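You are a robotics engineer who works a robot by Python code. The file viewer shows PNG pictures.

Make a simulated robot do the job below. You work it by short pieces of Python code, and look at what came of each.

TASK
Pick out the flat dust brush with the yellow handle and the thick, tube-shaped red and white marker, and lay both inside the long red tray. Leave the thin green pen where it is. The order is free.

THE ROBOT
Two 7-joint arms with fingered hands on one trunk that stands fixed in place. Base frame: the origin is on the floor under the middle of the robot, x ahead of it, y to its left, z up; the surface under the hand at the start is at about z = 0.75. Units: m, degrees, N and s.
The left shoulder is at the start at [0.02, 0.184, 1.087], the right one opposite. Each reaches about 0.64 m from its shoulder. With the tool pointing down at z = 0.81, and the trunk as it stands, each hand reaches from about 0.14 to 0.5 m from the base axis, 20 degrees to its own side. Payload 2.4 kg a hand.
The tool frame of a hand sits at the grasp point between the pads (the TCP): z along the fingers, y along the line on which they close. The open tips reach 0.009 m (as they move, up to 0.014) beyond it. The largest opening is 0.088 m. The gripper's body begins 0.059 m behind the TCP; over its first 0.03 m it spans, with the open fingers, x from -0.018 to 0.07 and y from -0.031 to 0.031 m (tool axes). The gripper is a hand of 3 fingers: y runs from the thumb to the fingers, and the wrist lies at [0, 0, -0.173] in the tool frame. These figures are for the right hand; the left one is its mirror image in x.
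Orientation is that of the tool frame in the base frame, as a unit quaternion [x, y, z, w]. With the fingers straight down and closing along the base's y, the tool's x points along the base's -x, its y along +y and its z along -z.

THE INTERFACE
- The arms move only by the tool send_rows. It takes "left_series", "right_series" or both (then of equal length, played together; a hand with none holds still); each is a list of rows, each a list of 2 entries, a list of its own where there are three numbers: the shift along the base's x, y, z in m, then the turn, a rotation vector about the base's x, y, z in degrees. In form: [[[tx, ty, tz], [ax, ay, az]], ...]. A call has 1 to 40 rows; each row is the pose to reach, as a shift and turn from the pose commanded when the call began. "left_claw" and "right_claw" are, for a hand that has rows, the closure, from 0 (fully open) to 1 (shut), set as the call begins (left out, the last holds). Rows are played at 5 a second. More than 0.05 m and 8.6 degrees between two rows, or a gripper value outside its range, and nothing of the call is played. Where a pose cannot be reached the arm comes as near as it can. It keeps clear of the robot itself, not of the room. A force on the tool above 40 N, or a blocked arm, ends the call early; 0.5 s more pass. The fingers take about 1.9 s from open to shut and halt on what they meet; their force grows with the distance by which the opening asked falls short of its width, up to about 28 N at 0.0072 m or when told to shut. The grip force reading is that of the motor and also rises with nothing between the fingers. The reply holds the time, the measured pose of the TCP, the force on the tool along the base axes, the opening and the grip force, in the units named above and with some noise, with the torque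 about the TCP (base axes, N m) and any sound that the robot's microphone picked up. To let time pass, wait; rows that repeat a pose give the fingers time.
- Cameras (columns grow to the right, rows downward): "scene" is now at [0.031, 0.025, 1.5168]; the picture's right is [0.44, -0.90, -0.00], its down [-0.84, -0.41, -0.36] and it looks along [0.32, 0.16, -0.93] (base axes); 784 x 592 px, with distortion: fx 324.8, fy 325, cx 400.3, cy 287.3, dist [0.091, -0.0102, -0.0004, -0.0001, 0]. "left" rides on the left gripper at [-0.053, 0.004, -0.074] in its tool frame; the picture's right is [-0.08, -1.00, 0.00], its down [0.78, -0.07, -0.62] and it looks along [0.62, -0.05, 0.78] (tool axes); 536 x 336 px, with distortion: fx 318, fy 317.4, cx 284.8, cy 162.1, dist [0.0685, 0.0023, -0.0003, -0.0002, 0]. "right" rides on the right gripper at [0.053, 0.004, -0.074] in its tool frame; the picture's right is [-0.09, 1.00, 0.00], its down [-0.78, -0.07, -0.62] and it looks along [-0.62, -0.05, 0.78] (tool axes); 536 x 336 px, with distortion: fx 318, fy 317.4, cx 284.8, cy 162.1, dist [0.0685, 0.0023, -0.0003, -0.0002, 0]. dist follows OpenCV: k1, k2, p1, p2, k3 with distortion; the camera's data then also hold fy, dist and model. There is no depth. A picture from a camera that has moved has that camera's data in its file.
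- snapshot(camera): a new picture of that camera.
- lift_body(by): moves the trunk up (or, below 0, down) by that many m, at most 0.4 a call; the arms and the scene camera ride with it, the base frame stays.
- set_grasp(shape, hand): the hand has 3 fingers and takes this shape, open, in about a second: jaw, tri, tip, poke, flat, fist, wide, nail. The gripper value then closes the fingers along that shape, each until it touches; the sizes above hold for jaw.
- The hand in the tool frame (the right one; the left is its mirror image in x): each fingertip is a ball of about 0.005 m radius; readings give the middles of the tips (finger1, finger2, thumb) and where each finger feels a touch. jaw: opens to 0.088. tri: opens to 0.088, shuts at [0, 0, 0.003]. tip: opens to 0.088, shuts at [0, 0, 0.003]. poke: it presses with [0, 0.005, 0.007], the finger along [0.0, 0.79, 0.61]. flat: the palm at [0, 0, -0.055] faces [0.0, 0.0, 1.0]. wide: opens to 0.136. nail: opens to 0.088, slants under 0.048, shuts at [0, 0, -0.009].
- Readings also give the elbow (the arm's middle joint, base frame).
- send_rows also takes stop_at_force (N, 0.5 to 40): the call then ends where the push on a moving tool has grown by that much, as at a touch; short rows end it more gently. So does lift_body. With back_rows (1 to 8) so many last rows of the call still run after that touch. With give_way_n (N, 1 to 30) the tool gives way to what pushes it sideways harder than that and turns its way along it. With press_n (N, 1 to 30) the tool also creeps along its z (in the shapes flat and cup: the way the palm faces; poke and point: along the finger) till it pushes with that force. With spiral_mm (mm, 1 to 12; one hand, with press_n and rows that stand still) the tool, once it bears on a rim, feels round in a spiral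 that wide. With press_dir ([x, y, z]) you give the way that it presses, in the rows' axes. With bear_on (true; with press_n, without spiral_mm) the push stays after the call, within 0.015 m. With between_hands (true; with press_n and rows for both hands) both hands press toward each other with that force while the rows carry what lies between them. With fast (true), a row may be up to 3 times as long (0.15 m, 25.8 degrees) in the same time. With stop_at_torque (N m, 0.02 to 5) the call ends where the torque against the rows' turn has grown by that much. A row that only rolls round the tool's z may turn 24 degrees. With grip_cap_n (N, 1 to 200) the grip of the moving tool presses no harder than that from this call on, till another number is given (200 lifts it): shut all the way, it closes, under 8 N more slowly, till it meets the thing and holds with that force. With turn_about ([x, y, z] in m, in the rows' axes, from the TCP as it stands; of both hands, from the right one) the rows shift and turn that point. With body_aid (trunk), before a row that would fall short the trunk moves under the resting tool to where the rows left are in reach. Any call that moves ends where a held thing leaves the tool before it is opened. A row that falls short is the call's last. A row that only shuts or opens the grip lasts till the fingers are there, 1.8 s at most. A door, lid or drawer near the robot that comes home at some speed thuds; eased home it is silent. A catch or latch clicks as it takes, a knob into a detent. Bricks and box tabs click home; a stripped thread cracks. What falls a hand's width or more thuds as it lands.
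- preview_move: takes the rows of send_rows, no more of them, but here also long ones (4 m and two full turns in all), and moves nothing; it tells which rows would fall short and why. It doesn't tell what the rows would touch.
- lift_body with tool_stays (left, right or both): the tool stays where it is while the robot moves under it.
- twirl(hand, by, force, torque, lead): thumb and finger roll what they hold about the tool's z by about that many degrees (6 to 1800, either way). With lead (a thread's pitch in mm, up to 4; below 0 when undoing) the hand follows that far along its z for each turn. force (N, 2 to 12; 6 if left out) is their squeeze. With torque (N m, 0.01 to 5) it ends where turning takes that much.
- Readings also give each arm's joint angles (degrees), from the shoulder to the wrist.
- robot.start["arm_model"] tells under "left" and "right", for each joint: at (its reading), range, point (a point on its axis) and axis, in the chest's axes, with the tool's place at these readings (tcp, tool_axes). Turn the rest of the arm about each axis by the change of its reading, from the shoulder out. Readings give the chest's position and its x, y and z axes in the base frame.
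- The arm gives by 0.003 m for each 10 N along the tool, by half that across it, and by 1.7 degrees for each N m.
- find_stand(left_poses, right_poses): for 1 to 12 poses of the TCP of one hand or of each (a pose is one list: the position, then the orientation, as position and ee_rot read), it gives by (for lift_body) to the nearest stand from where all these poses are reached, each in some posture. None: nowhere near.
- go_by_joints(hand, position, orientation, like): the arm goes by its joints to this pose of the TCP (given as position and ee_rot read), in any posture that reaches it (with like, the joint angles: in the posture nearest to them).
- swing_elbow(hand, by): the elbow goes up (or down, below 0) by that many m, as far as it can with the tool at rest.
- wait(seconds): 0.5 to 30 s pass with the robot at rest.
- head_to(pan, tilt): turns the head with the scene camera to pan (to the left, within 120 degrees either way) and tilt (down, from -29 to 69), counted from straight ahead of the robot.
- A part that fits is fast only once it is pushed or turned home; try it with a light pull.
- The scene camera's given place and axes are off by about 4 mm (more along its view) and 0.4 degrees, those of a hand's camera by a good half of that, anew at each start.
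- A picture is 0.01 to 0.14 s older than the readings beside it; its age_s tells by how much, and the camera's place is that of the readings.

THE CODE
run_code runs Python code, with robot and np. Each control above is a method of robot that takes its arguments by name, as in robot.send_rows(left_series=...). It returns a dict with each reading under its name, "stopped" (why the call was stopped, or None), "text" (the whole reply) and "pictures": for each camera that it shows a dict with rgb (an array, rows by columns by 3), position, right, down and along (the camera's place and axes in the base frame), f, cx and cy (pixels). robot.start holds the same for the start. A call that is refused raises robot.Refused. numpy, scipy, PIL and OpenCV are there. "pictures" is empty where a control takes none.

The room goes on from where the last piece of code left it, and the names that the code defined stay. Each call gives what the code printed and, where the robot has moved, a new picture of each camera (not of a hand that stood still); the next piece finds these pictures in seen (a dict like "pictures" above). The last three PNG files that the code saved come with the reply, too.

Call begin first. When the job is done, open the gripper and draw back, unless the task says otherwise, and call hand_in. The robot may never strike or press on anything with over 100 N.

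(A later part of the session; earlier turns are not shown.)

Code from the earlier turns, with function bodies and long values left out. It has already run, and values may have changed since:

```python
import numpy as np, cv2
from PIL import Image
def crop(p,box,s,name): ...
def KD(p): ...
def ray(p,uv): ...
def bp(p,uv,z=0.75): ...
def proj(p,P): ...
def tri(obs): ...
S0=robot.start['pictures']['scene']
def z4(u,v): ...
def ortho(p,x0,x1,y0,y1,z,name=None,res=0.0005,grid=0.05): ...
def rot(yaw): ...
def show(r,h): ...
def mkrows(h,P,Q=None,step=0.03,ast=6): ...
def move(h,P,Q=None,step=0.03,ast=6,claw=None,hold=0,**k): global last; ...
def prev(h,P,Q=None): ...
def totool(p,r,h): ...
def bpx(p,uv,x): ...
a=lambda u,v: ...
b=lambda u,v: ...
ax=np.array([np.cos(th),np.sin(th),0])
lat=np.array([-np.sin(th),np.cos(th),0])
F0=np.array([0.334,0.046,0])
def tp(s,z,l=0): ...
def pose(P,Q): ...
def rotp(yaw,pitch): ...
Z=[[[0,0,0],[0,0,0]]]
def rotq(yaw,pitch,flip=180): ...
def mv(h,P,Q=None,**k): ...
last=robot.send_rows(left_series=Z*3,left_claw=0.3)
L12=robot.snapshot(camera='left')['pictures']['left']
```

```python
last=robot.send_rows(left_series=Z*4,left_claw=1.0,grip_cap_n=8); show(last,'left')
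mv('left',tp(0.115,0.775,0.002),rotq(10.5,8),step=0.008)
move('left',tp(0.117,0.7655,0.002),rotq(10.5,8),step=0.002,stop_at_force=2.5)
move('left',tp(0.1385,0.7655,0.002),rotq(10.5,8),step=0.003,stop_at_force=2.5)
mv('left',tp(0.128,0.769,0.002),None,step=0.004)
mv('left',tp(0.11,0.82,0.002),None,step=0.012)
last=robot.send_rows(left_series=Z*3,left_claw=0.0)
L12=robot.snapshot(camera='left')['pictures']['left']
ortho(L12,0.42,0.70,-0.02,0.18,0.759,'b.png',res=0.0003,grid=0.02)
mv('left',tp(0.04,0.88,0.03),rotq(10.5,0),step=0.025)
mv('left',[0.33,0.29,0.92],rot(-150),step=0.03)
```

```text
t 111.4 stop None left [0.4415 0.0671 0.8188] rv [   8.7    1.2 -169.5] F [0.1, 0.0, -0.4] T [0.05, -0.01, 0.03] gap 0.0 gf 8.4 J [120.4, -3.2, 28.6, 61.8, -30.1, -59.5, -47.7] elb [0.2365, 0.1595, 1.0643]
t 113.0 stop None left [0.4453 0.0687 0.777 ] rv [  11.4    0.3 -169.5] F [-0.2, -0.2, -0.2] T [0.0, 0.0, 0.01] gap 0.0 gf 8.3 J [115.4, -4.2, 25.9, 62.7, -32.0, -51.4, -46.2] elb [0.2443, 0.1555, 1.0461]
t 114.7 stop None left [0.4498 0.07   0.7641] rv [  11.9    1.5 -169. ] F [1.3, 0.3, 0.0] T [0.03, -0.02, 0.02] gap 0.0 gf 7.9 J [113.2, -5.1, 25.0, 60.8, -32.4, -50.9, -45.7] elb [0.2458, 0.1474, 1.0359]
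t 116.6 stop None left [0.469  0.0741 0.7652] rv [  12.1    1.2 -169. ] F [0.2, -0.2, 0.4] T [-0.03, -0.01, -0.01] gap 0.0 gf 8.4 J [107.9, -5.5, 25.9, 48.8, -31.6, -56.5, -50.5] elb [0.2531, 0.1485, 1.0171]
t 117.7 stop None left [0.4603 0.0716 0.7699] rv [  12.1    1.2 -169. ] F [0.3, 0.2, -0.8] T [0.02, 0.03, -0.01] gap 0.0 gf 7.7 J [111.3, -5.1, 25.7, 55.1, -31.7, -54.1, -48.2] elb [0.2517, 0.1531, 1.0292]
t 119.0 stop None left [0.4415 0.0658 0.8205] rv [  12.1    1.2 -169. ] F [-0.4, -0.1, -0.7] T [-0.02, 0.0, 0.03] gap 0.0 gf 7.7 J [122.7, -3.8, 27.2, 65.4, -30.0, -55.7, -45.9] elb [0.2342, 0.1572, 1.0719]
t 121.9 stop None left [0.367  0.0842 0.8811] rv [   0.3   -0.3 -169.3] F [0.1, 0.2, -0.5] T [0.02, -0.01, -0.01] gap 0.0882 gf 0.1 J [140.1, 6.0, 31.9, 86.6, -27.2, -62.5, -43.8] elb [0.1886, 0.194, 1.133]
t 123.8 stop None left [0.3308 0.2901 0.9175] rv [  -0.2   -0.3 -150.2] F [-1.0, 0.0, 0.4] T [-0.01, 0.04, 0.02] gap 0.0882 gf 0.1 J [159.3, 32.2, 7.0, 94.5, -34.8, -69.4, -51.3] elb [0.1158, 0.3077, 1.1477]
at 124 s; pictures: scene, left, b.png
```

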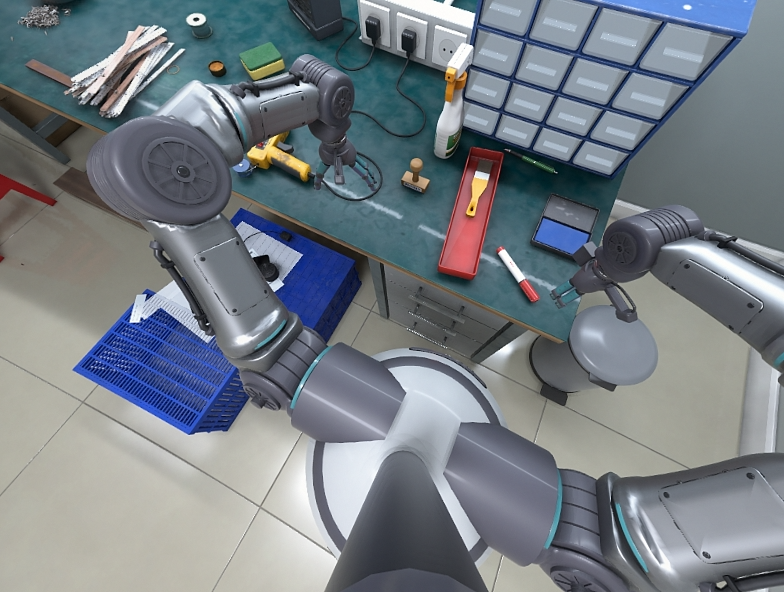

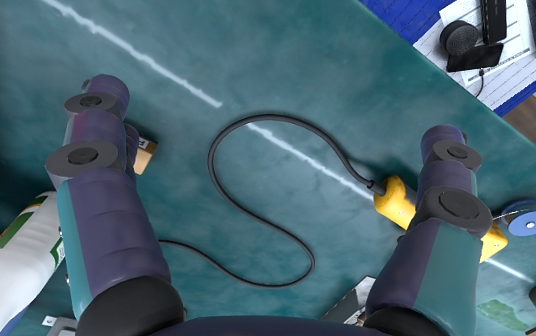

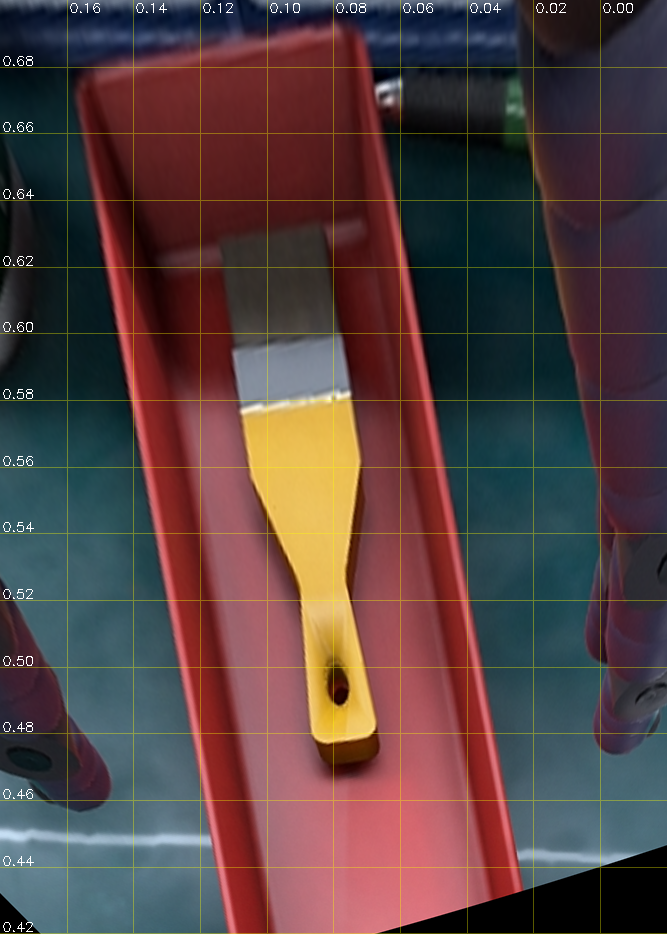

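```python
move('right',[0.375,-0.087,0.815],rot(53),step=0.02,claw=0.5,grip_cap_n=10,hold=2)
R4=robot.snapshot(camera='right')['pictures']['right']
ortho(R4,0.32,0.48,-0.16,0.02,0.7585,'c.png',res=0.0002,grid=0.02)
for s,z,pt in [(0.072,0.765,0),(0.072,0.80,0),(0.072,0.765,5),(0.065,0.765,0)]:
    print(s,z,pt);prev('right',tp(s,z),rotp(10.5,pt))
```

```text
t 125.8 stop None right [ 0.3756 -0.0882  0.8154] rv [ 0.1  0.1 52.8] F [0.0, 0.6, -0.2] T [0.04, -0.03, 0.0] gap 0.0435 gf 0.1 J [127.5, 10.0, 36.2, 87.6, -41.4, -56.5, -99.4] elb [0.2196, -0.2106, 1.0947]
0.072 0.765 0
every row is in reach
right fingertips at the last pose, as now bent (base frame): [[0.392, 0.085, 0.763], [0.407, 0.087, 0.762], [0.41, 0.032, 0.763]]
0.072 0.8 0
every row is in reach
right fingertips at the last pose, as now bent (base frame): [[0.392, 0.085, 0.798], [0.407, 0.087, 0.797], [0.41, 0.032, 0.798]]
0.072 0.765 5
every row is in reach
right fingertips at the last pose, as now bent (base frame): [[0.392, 0.085, 0.762], [0.408, 0.088, 0.763], [0.41, 0.032, 0.763]]
0.065 0.765 0
every row is in reach
right fingertips at the last pose, as now bent (base frame): [[0.385, 0.083, 0.763], [0.4, 0.086, 0.762], [0.403, 0.031, 0.763]]
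at 126 s; pictures: scene, right, c.png
```

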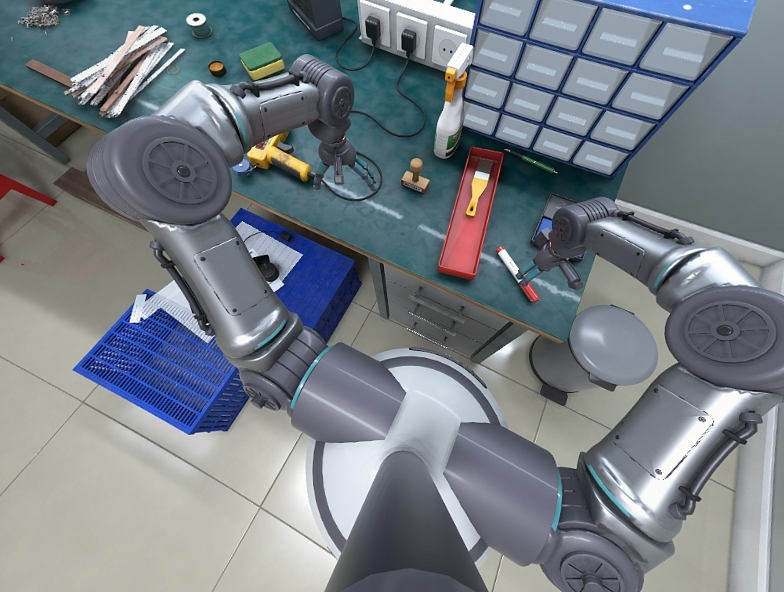

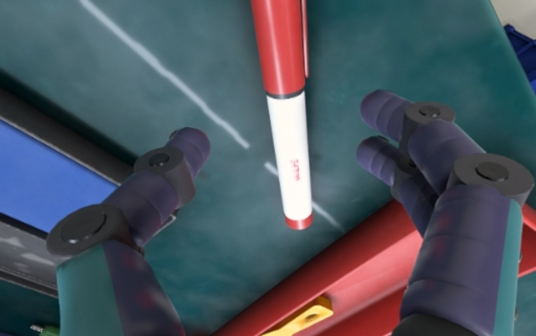

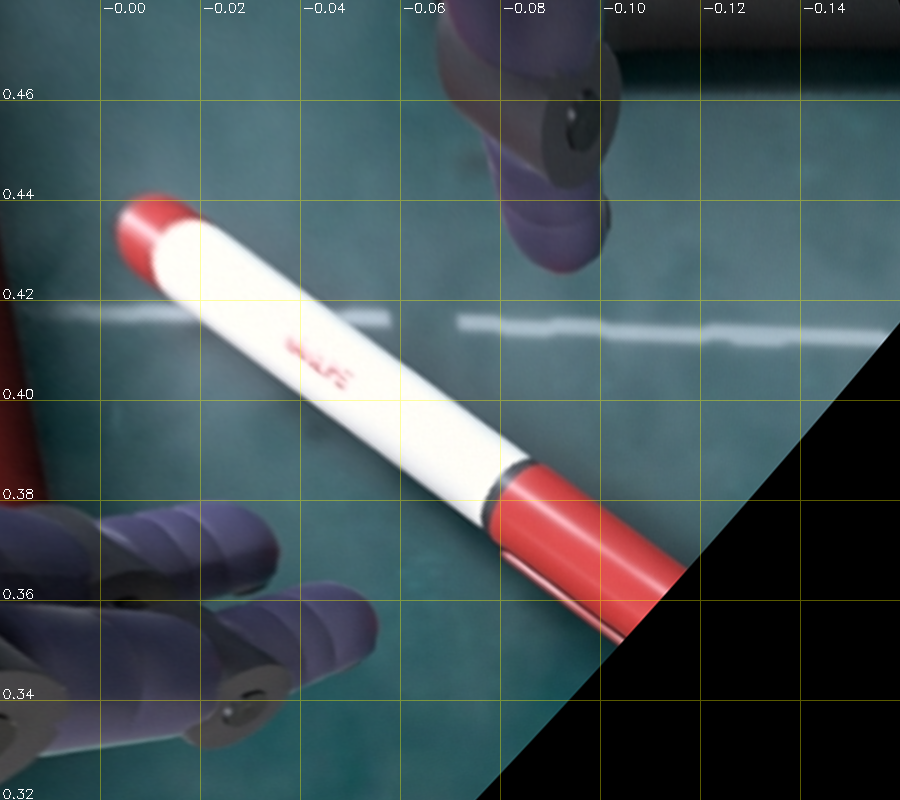

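```python
mv('right',[0.392,-0.066,0.785],rot(54.5),step=0.01,claw=0.58)
move('right',[0.392,-0.066,0.7595],rot(54.5),step=0.003,stop_at_force=2.5)
print(last.get('right_touch'))
Image.fromarray(robot.snapshot(camera='right')['pictures']['right']['rgb']).save('a.png')
last=robot.send_rows(right_series=Z*8,right_claw=1.0,grip_cap_n=9); show(last,'right');print(last['right_fingertips'],last.get('right_touch'))
Image.fromarray(robot.snapshot(camera='right')['pictures']['right']['rgb']).save('b.png')
last=robot.send_rows(right_series=[[[0,0,0.005*i],[0,0,0]] for i in range(1,4)]); show(last,'right');print(last['right_fingertips'],last.get('right_touch'))
last=robot.wait(seconds=6); show(last,'right');print(last['right_fingertips'],last.get('right_touch'))
```

```text
t 127.0 stop None right [ 0.391  -0.0666  0.7855] rv [-0.2  0.2 54.7] F [0.7, 0.3, -0.1] T [-0.02, 0.0, 0.0] gap 0.0368 gf 0.1 J [119.6, 4.1, 36.7, 78.3, -41.7, -56.1, -101.0] elb [0.2423, -0.1869, 1.065]
t 129.1 stop None right [ 0.3923 -0.0644  0.7592] rv [-0.1 -0.1 54.5] F [1.0, -0.6, 0.0] T [0.03, 0.01, 0.02] gap 0.0368 gf 0.0 J [116.0, 3.0, 35.2, 77.5, -43.0, -52.3, -100.3] elb [0.2449, -0.1817, 1.0521]
None
t 132.2 stop None right [ 0.3923 -0.0643  0.7593] rv [-0.1 -0.2 54.5] F [0.1, -0.9, -0.3] T [0.01, 0.02, -0.02] gap 0.0137 gf 9.7 J [116.0, 3.0, 35.2, 77.5, -43.0, -52.3, -100.3] elb [0.2449, -0.1817, 1.0521]
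[[0.0081, 0.0131, 0.0034], [-0.008, 0.0113, 0.0032], [0.0004, -0.0102, 0.0025]] [[0.0078, 0.0095, 0.0035], [-0.0082, 0.0089, 0.0016], [0.0001, -0.0075, 0.0011]]
t 133.2 stop None right [ 0.3921 -0.0648  0.7734] rv [-0.1 -0.1 54.5] F [0.2, -1.0, -0.1] T [0.02, 0.0, 0.04] gap 0.0134 gf 9.6 J [118.0, 3.5, 35.9, 78.0, -42.2, -54.0, -100.6] elb [0.2409, -0.182, 1.0608]
[[0.0083, 0.0119, 0.0037], [-0.008, 0.0113, 0.0032], [0.0002, -0.0114, 0.0022]] [[0.0078, 0.0087, 0.0015], [-0.0079, 0.0087, 0.002], [-0.0003, -0.0074, 0.0027]]
t 139.2 stop None right [ 0.3923 -0.0647  0.7735] rv [-0.1 -0.2 54.5] F [0.2, -0.3, -0.8] T [0.02, -0.02, -0.03] gap 0.0138 gf 8.9 J [118.0, 3.5, 35.9, 78.0, -42.2, -54.0, -100.6] elb [0.2409, -0.182, 1.0608]
[[0.0083, 0.0119, 0.0037], [-0.0083, 0.0108, 0.0033], [0.0002, -0.0114, 0.0022]] [[0.0082, 0.0092, 0.0016], [-0.0076, 0.0079, 0.0013], [-0.0004, -0.008, 0.0023]]
at 139 s; pictures: scene, right, a.png, b.png
```

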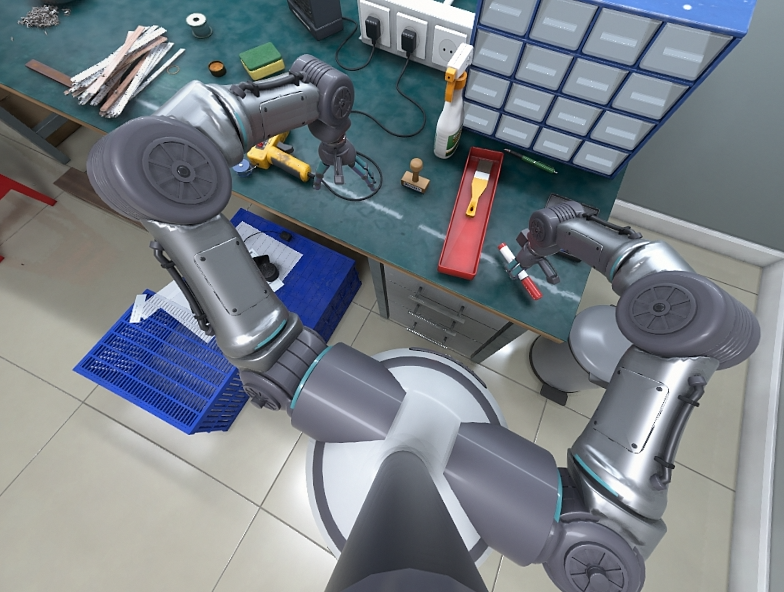

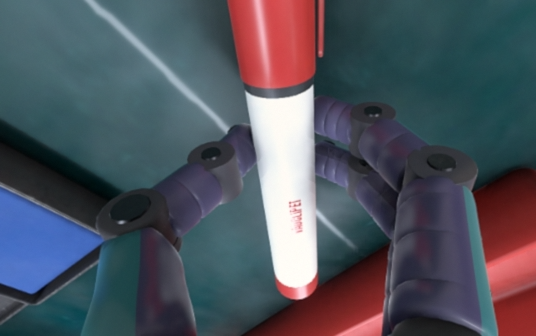

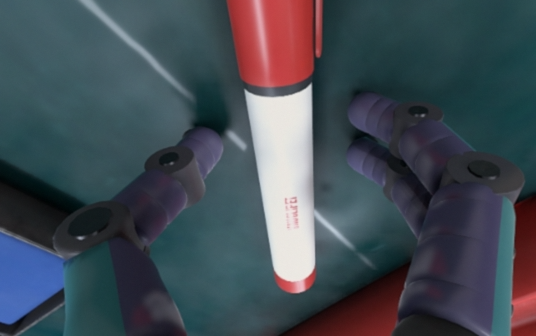

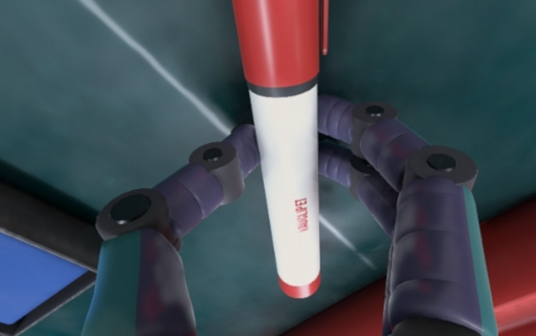

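```python
mv('right',[0.392,-0.065,0.80],None,step=0.008)
mv('right',tp(0.075,0.80,0.0),rot(10.5),step=0.012,ast=4)
print(last['right_fingertips'],last.get('right_touch'))
R5=robot.snapshot(camera='right')['pictures']['right'];S2=robot.snapshot(camera='scene')['pictures']['scene']
crop(S2,(410,140,570,310),6,'c.png')
T=totool(R5,last,'right')
print(T['position'])
```

```text
t 140.4 stop None right [ 0.3915 -0.0652  0.8004] rv [-0.1 -0.2 54.5] F [0.0, -0.3, -1.3] T [-0.02, 0.02, 0.0] gap 0.0138 gf 9.0 J [121.8, 4.6, 37.3, 78.4, -40.7, -57.6, -101.6] elb [0.2352, -0.1869, 1.0771]
t 143.3 stop None right [0.409  0.0584 0.8019] rv [ 0.   0.  10.7] F [0.1, -1.0, -0.3] T [0.0, 0.02, 0.04] gap 0.0138 gf 9.7 J [103.1, -23.2, 42.6, 28.5, -37.2, -79.2, -59.7] elb [0.2313, -0.0719, 0.9957]
[[0.0083, 0.0119, 0.0037], [-0.008, 0.0111, 0.003], [0.0002, -0.0114, 0.0022]] [[0.0077, 0.0088, 0.0022], [-0.0072, 0.0082, 0.0004], [-0.0008, -0.0082, 0.0021]]
[ 0.0537  0.0041 -0.0718]
at 143 s; pictures: scene, right, c.png
```

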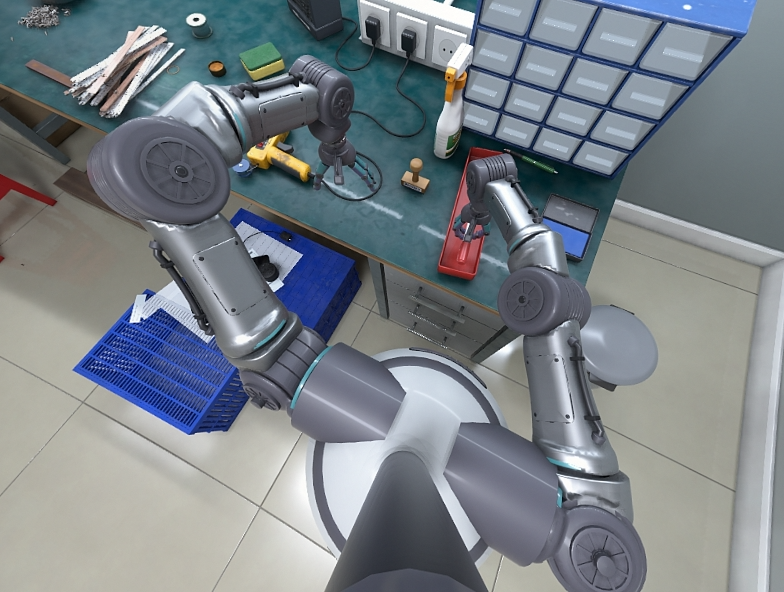

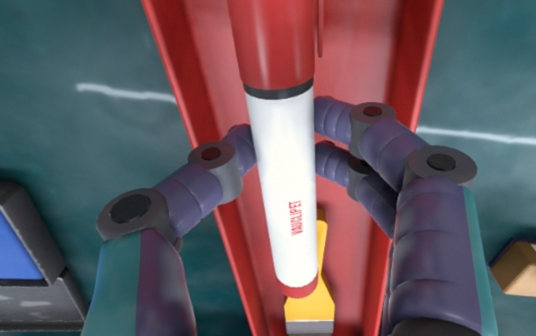

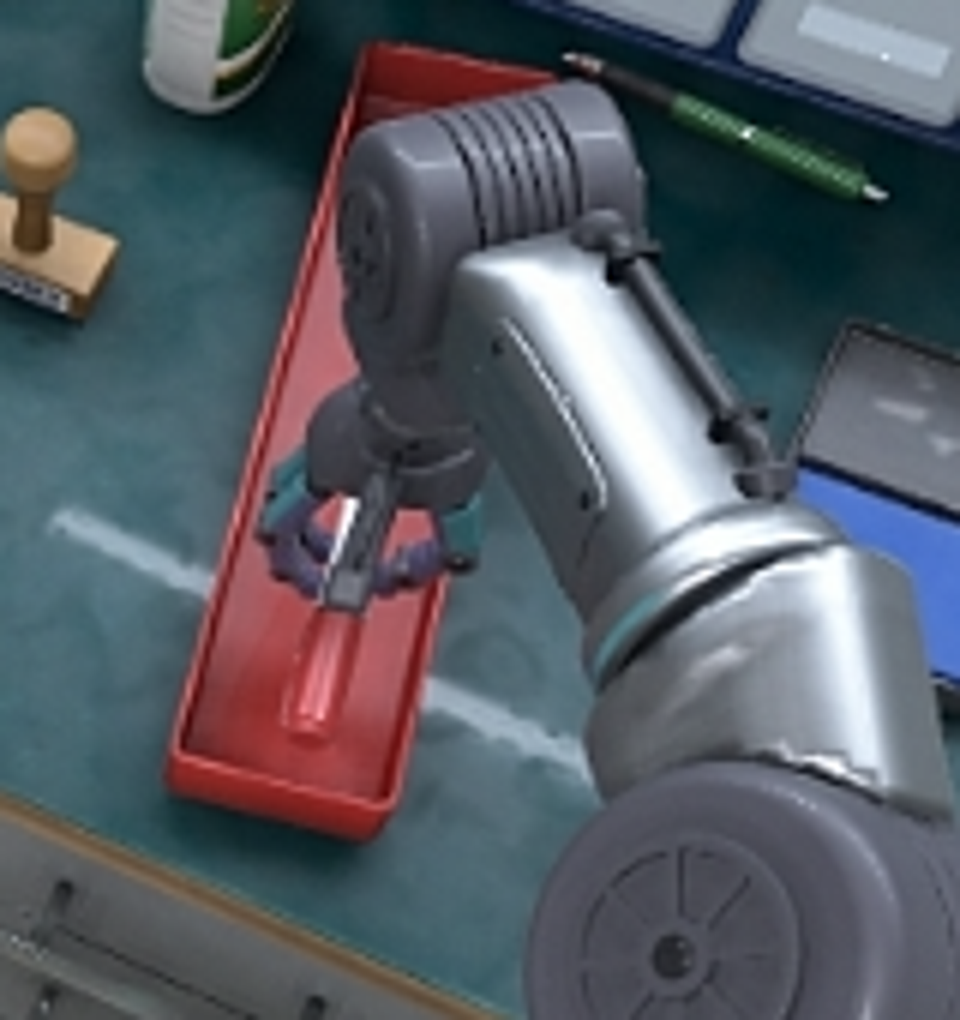

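```python
def sl(P): d=np.array(P)-F0; return np.round([d@ax,d@lat,P[2]],4)
z6=lambda u,v:(410+(u+.5)/6-.5,140+(v+.5)/6-.5)
print('near end',sl(bp(S2,z6(309,738),0.803)),'front wall inner',sl(bp(S2,z6(290,776),0.778)))
print('rim L,R',sl(bp(S2,z6(215,590),0.778)),sl(bp(S2,z6(432,640),0.778)))
print('tcp',sl(last['right_position']))
print('far end top',sl(bp(R5,(297,298),0.8105)))
print('rim by hand cam',sl(bp(R5,(183,110),0.778)),sl(bp(R5,(417,110),0.778)))
print('handle end',sl(bp(R5,(315,222),0.761)))
prev('right',tp(0.077,0.762,0.0),rot(10.5))
prev('right',tp(0.077,0.762,0.0),rotp(10.5,2))
```

```text
near end [ 0.004  -0.0059  0.803 ] front wall inner [ 0.0009 -0.0043  0.778 ]
rim L,R [0.0653 0.0371 0.778 ] [ 0.0661 -0.0413  0.778 ]
tcp [ 0.076  -0.0015  0.8019]
far end top [ 0.1374 -0.0025  0.8105]
rim by hand cam [ 0.0726 -0.0363  0.778 ] [0.0789 0.0421 0.778 ]
handle end [0.1526 0.0076 0.761 ]
every row is in reach
right fingertips at the last pose, as now bent (base frame): [[0.399, 0.072, 0.758], [0.415, 0.073, 0.758], [0.411, 0.05, 0.759]]
every row is in reach
right fingertips at the last pose, as now bent (base frame): [[0.399, 0.072, 0.758], [0.415, 0.073, 0.758], [0.411, 0.05, 0.759]]
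at 143 s; pictures: scene
```

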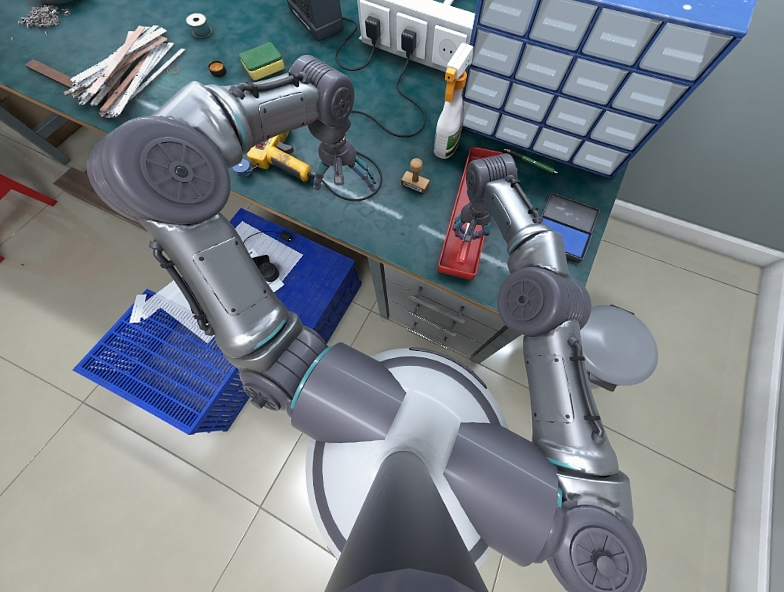

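```python
mv('right',tp(0.080,0.795,0.002),rotp(10.5,1),step=0.003)
move('right',tp(0.080,0.776,0.002),rotp(10.5,1),step=0.003,stop_at_force=2)
print(sl(last['right_position']),last.get('right_touch'))
Image.fromarray(robot.snapshot(camera='right')['pictures']['right']['rgb']).save('a.png')
if not last['stopped']:
    move('right',tp(0.080,0.760,0.002),rotp(10.5,0.5),step=0.0015,stop_at_force=2)
    print(sl(last['right_position']),last['right_fingertips'],last.get('right_touch'))
S2=robot.snapshot(camera='scene')['pictures']['scene']
crop(S2,(410,140,570,310),6,'c.png')
```

```text
t 144.1 stop None right [0.4107 0.0634 0.7934] rv [ 0.1 -0.8 10.1] F [0.8, 0.1, 0.4] T [0.01, 0.02, -0.03] gap 0.0138 gf 9.1 J [101.5, -24.2, 41.8, 26.5, -37.4, -78.3, -59.5] elb [0.2317, -0.0725, 0.9904]
t 145.8 stop None right [0.4143 0.0636 0.7774] rv [ 0.5 -1.3 10.7] F [0.5, -0.6, -0.7] T [0.02, 0.01, 0.0] gap 0.0138 gf 8.4 J [97.5, -24.4, 44.4, 24.2, -42.3, -77.2, -59.9] elb [0.2331, -0.0694, 0.9766]
[0.0822 0.0027 0.7774] [[0.0086, 0.0086, 0.0015], [-0.0081, 0.009, 0.0017], [-0.0001, -0.0077, 0.0005]]
t 148.6 stop stopped in row 11 (right hand): the force on the tool changed by as much as was asked; the commanded pose now lies on the row's line, as far along as the tool got right [0.4112 0.0631 0.7647] rv [-0.2 -0.9 10.7] F [0.0, -0.4, 0.1] T [0.0, -0.02, 0.03] gap 0.0139 gf 9.4 J [94.0, -24.5, 49.6, 22.2, -49.8, -78.1, -59.2] elb [0.2316, -0.0649, 0.963]
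[0.079  0.0027 0.7647] [[0.0083, 0.0119, 0.0037], [-0.008, 0.0111, 0.003], [0.0002, -0.0114, 0.0022]] [[0.0081, 0.0092, 0.0026], [-0.0082, 0.0077, 0.0002], [-0.0003, -0.007, 0.0008]]
at 149 s; pictures: scene, right, a.png, c.png
```

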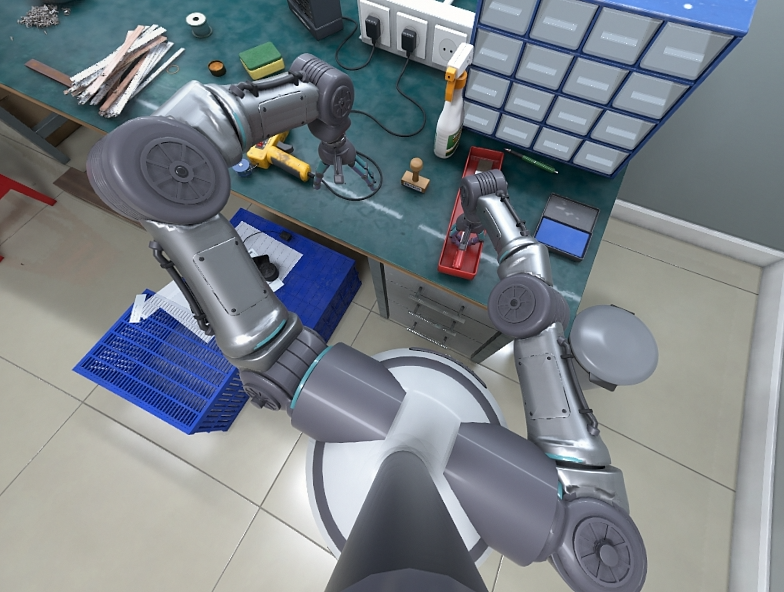

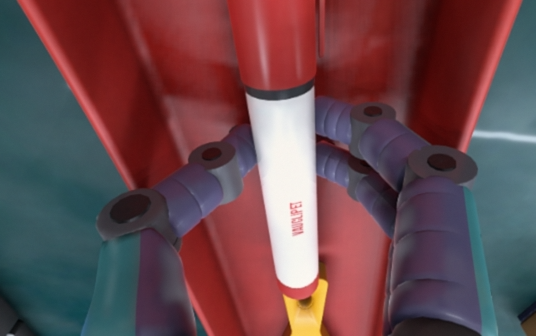

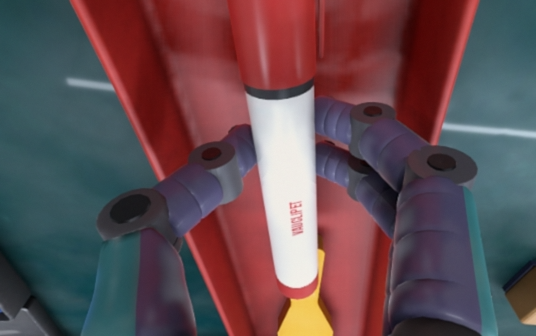

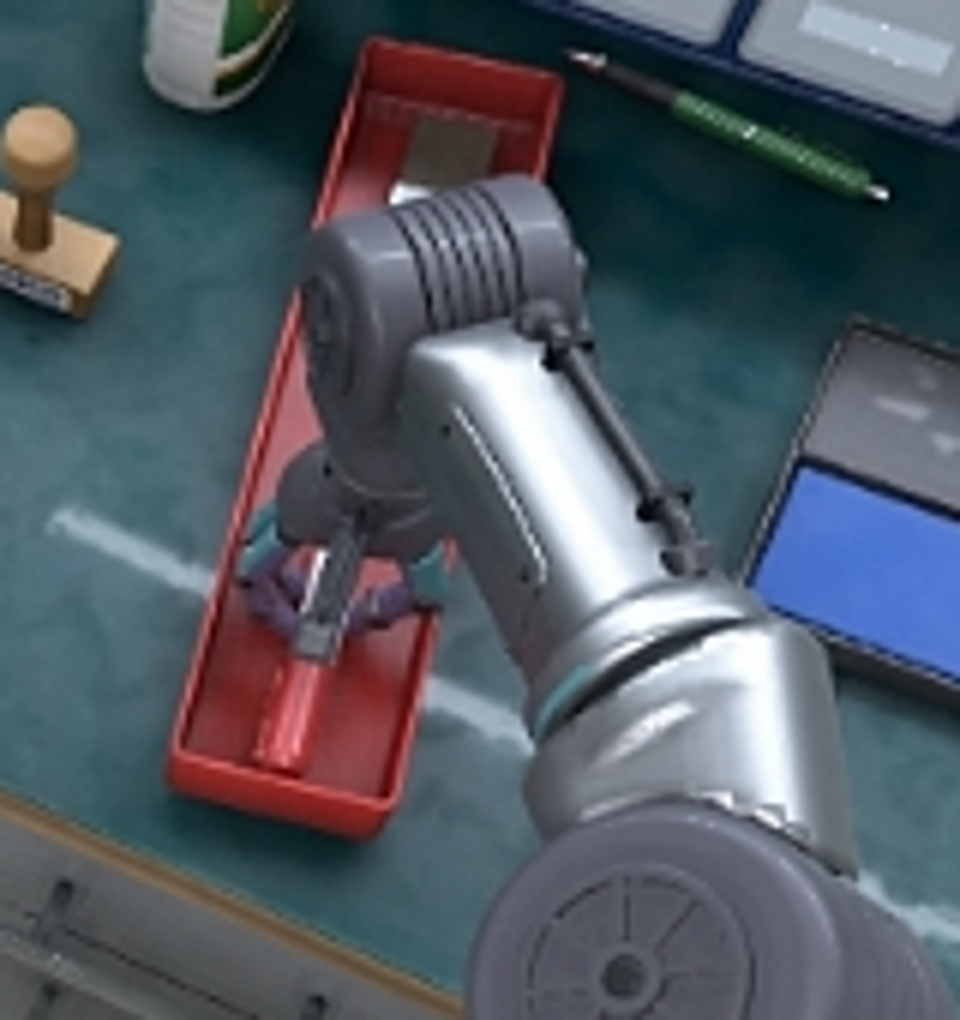

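```python
last=robot.send_rows(right_series=Z*5,right_claw=0.73); show(last,'right');print(last['right_fingertips'],last.get('right_touch'))
Image.fromarray(robot.snapshot(camera='right')['pictures']['right']['rgb']).save('a.png')
p=np.array(last['right_position'])
move('right',p+[0,0,0.045],None,step=0.005,stop_at_force=5)
print(last.get('right_touch'))
```

```text
t 150.7 stop None right [0.4118 0.062  0.7635] rv [-0.1 -0.9 10.7] F [0.2, 0.3, 2.2] T [0.04, 0.04, -0.01] gap 0.0234 gf 0.0 J [94.2, -24.2, 49.6, 22.8, -49.7, -77.9, -59.2] elb [0.233, -0.0656, 0.9655]
[[0.0081, 0.017, 0.0031], [-0.0076, 0.0157, 0.0033], [-0.0005, -0.0172, 0.0025]] [[0.0106, 0.0167, 0.0097], None, None]
t 153.2 stop None right [0.4119 0.0609 0.8085] rv [-0.2 -0.9 10.7] F [0.1, 0.2, 1.1] T [-0.03, 0.05, -0.06] gap 0.0249 gf 0.1 J [101.9, -22.5, 51.4, 26.9, -47.0, -81.6, -58.1] elb [0.233, -0.0758, 0.9939]
None
at 153 s; pictures: scene, right, a.png
```

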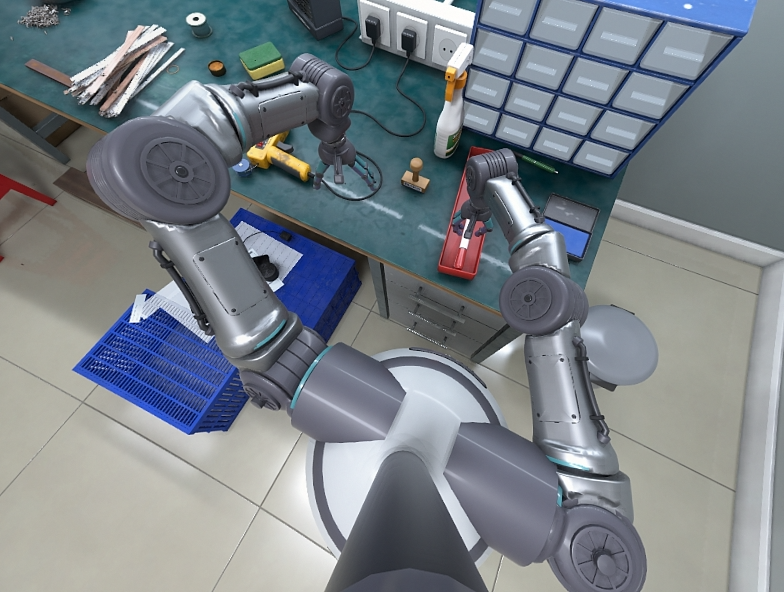

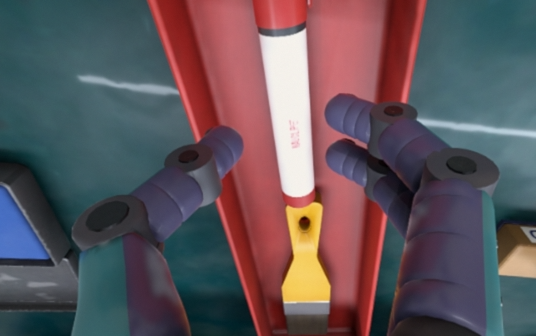

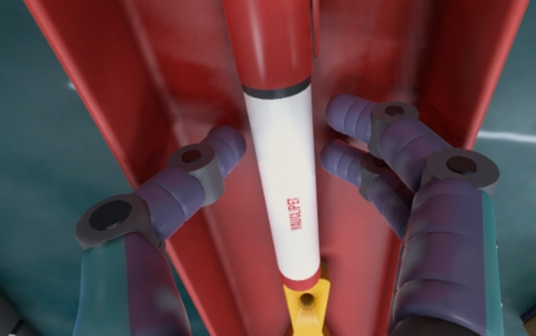

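```python
mv('right',[0.385,0.02,0.87],rot(12),step=0.02,claw=0.0)
mv('right',[0.32,-0.06,0.92],rot(25),step=0.025)
R6=robot.snapshot(camera='right')['pictures']['right'];crop(R6,(130,0,480,336),3,'a.png')
mv('right',[0.30,-0.16,0.93],rot(30),step=0.025)
last=robot.lift_body(by=0.121); show(last,'right'); show(last,'left')
last=robot.wait(seconds=3)
S3=robot.snapshot(camera='scene')['pictures']['scene']
i0=ortho(S0,0.27,0.75,-0.22,0.32,0.76,res=0.0008);i1=ortho(S3,0.27,0.75,-0.22,0.32,0.76,res=0.0008)
Image.fromarray(np.hstack([i0,i1])).save('b.png')
```

```text
t 154.4 stop None right [0.3842 0.0197 0.8701] rv [-0.1 -0.1 11.9] F [0.5, 0.1, 1.0] T [-0.01, -0.01, -0.01] gap 0.0789 gf 0.3 J [118.6, -4.7, 58.4, 60.2, -47.9, -78.9, -49.6] elb [0.2319, -0.1412, 1.066]
t 155.9 stop None right [ 0.321  -0.0588  0.9181] rv [-0.1 -0.2 25. ] F [0.2, 0.6, 0.7] T [-0.02, -0.03, 0.0] gap 0.0875 gf 0.1 J [135.2, 18.7, 60.2, 95.3, -48.1, -77.5, -54.7] elb [0.1937, -0.2386, 1.1231]
t 157.3 stop None right [ 0.3013 -0.1611  0.9304] rv [ 0.3  0.1 29.9] F [0.4, -0.4, 0.3] T [-0.02, 0.0, 0.04] gap 0.0875 gf 0.0 J [142.5, 41.1, 55.9, 107.5, -52.8, -84.4, -67.2] elb [0.1505, -0.3275, 1.1104]
t 159.3 stop None right [ 0.3001 -0.1598  1.0512] rv [ 0.3  0.2 29.9] F [-0.8, 0.1, 0.0] T [-0.03, -0.01, 0.03] gap 0.0875 gf 0.1 J [141.6, 41.4, 57.0, 107.5, -53.3, -85.1, -66.6] elb [0.1498, -0.3256, 1.2271]
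t 159.3 stop None left [0.3312 0.2907 1.0375] rv [  -0.2   -0.2 -150.2] F [-0.5, 0.1, 0.4] T [0.01, -0.03, 0.0] gap 0.0882 gf 0.1 J [159.3, 32.3, 7.5, 94.1, -35.1, -70.2, -51.2] elb [0.119, 0.3066, 1.2663]
at 162 s; pictures: scene, right, left, a.png, b.png
```

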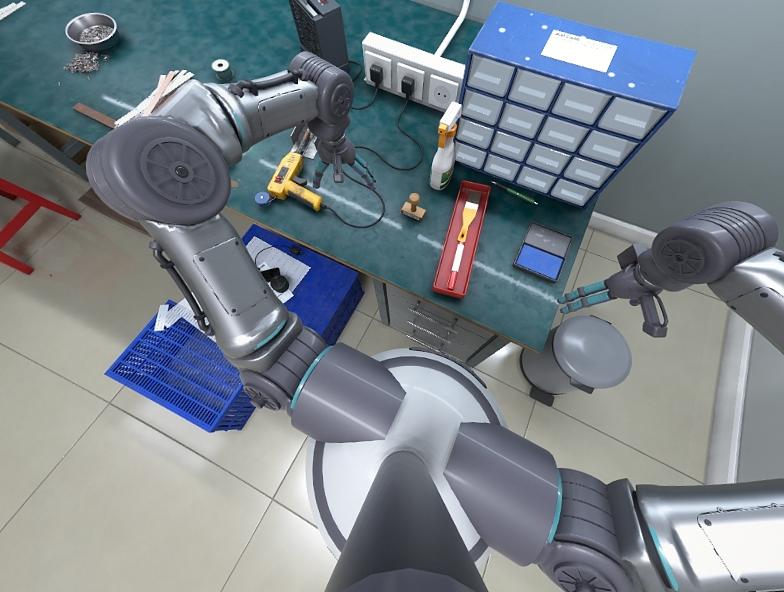

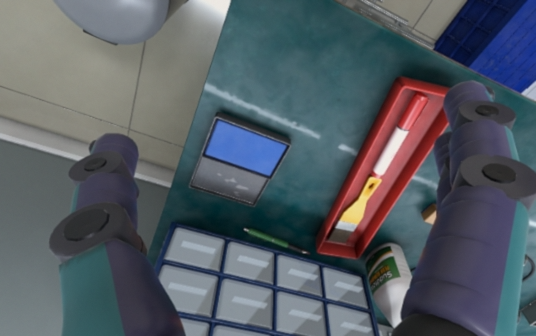

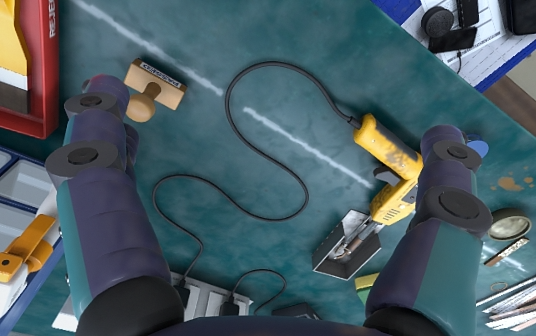

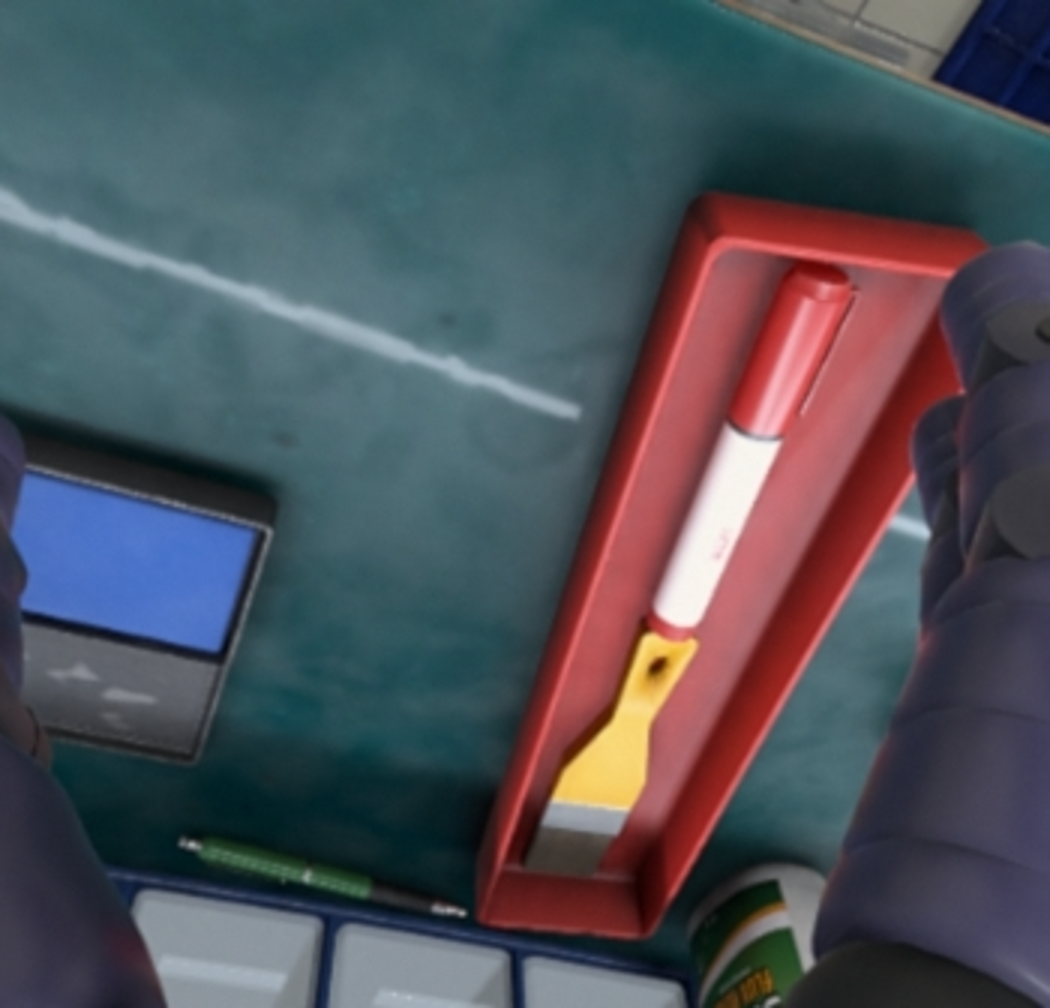

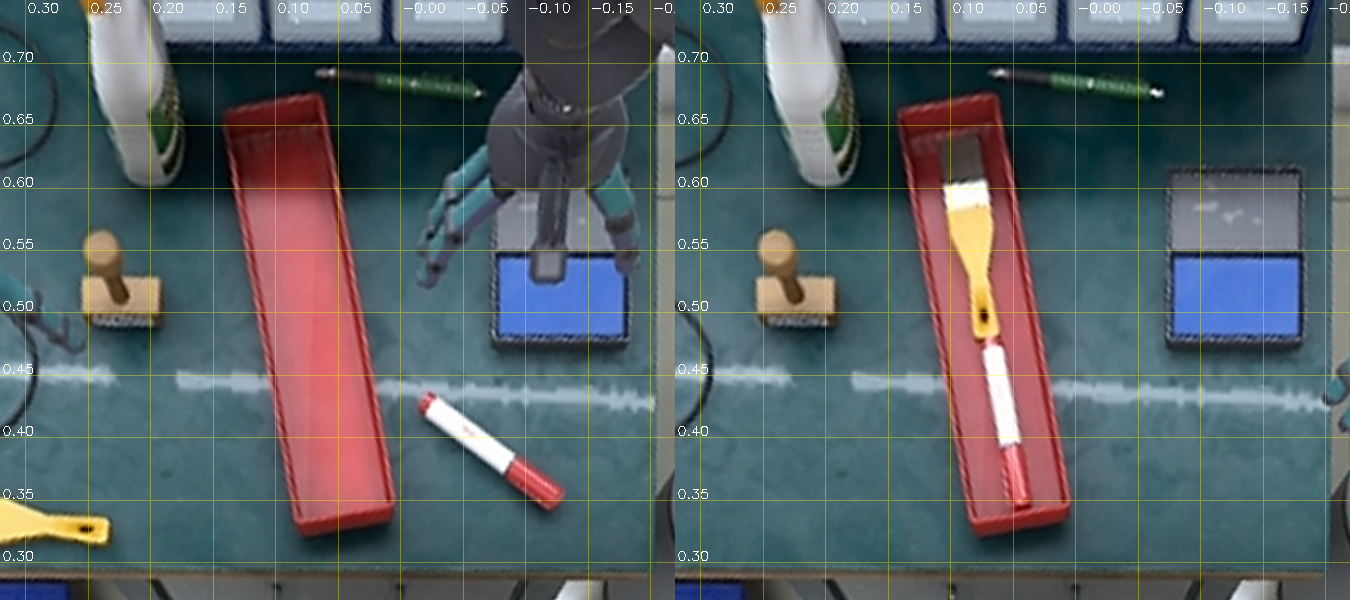

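Request:
hand_in()

```text
Handed in.
```

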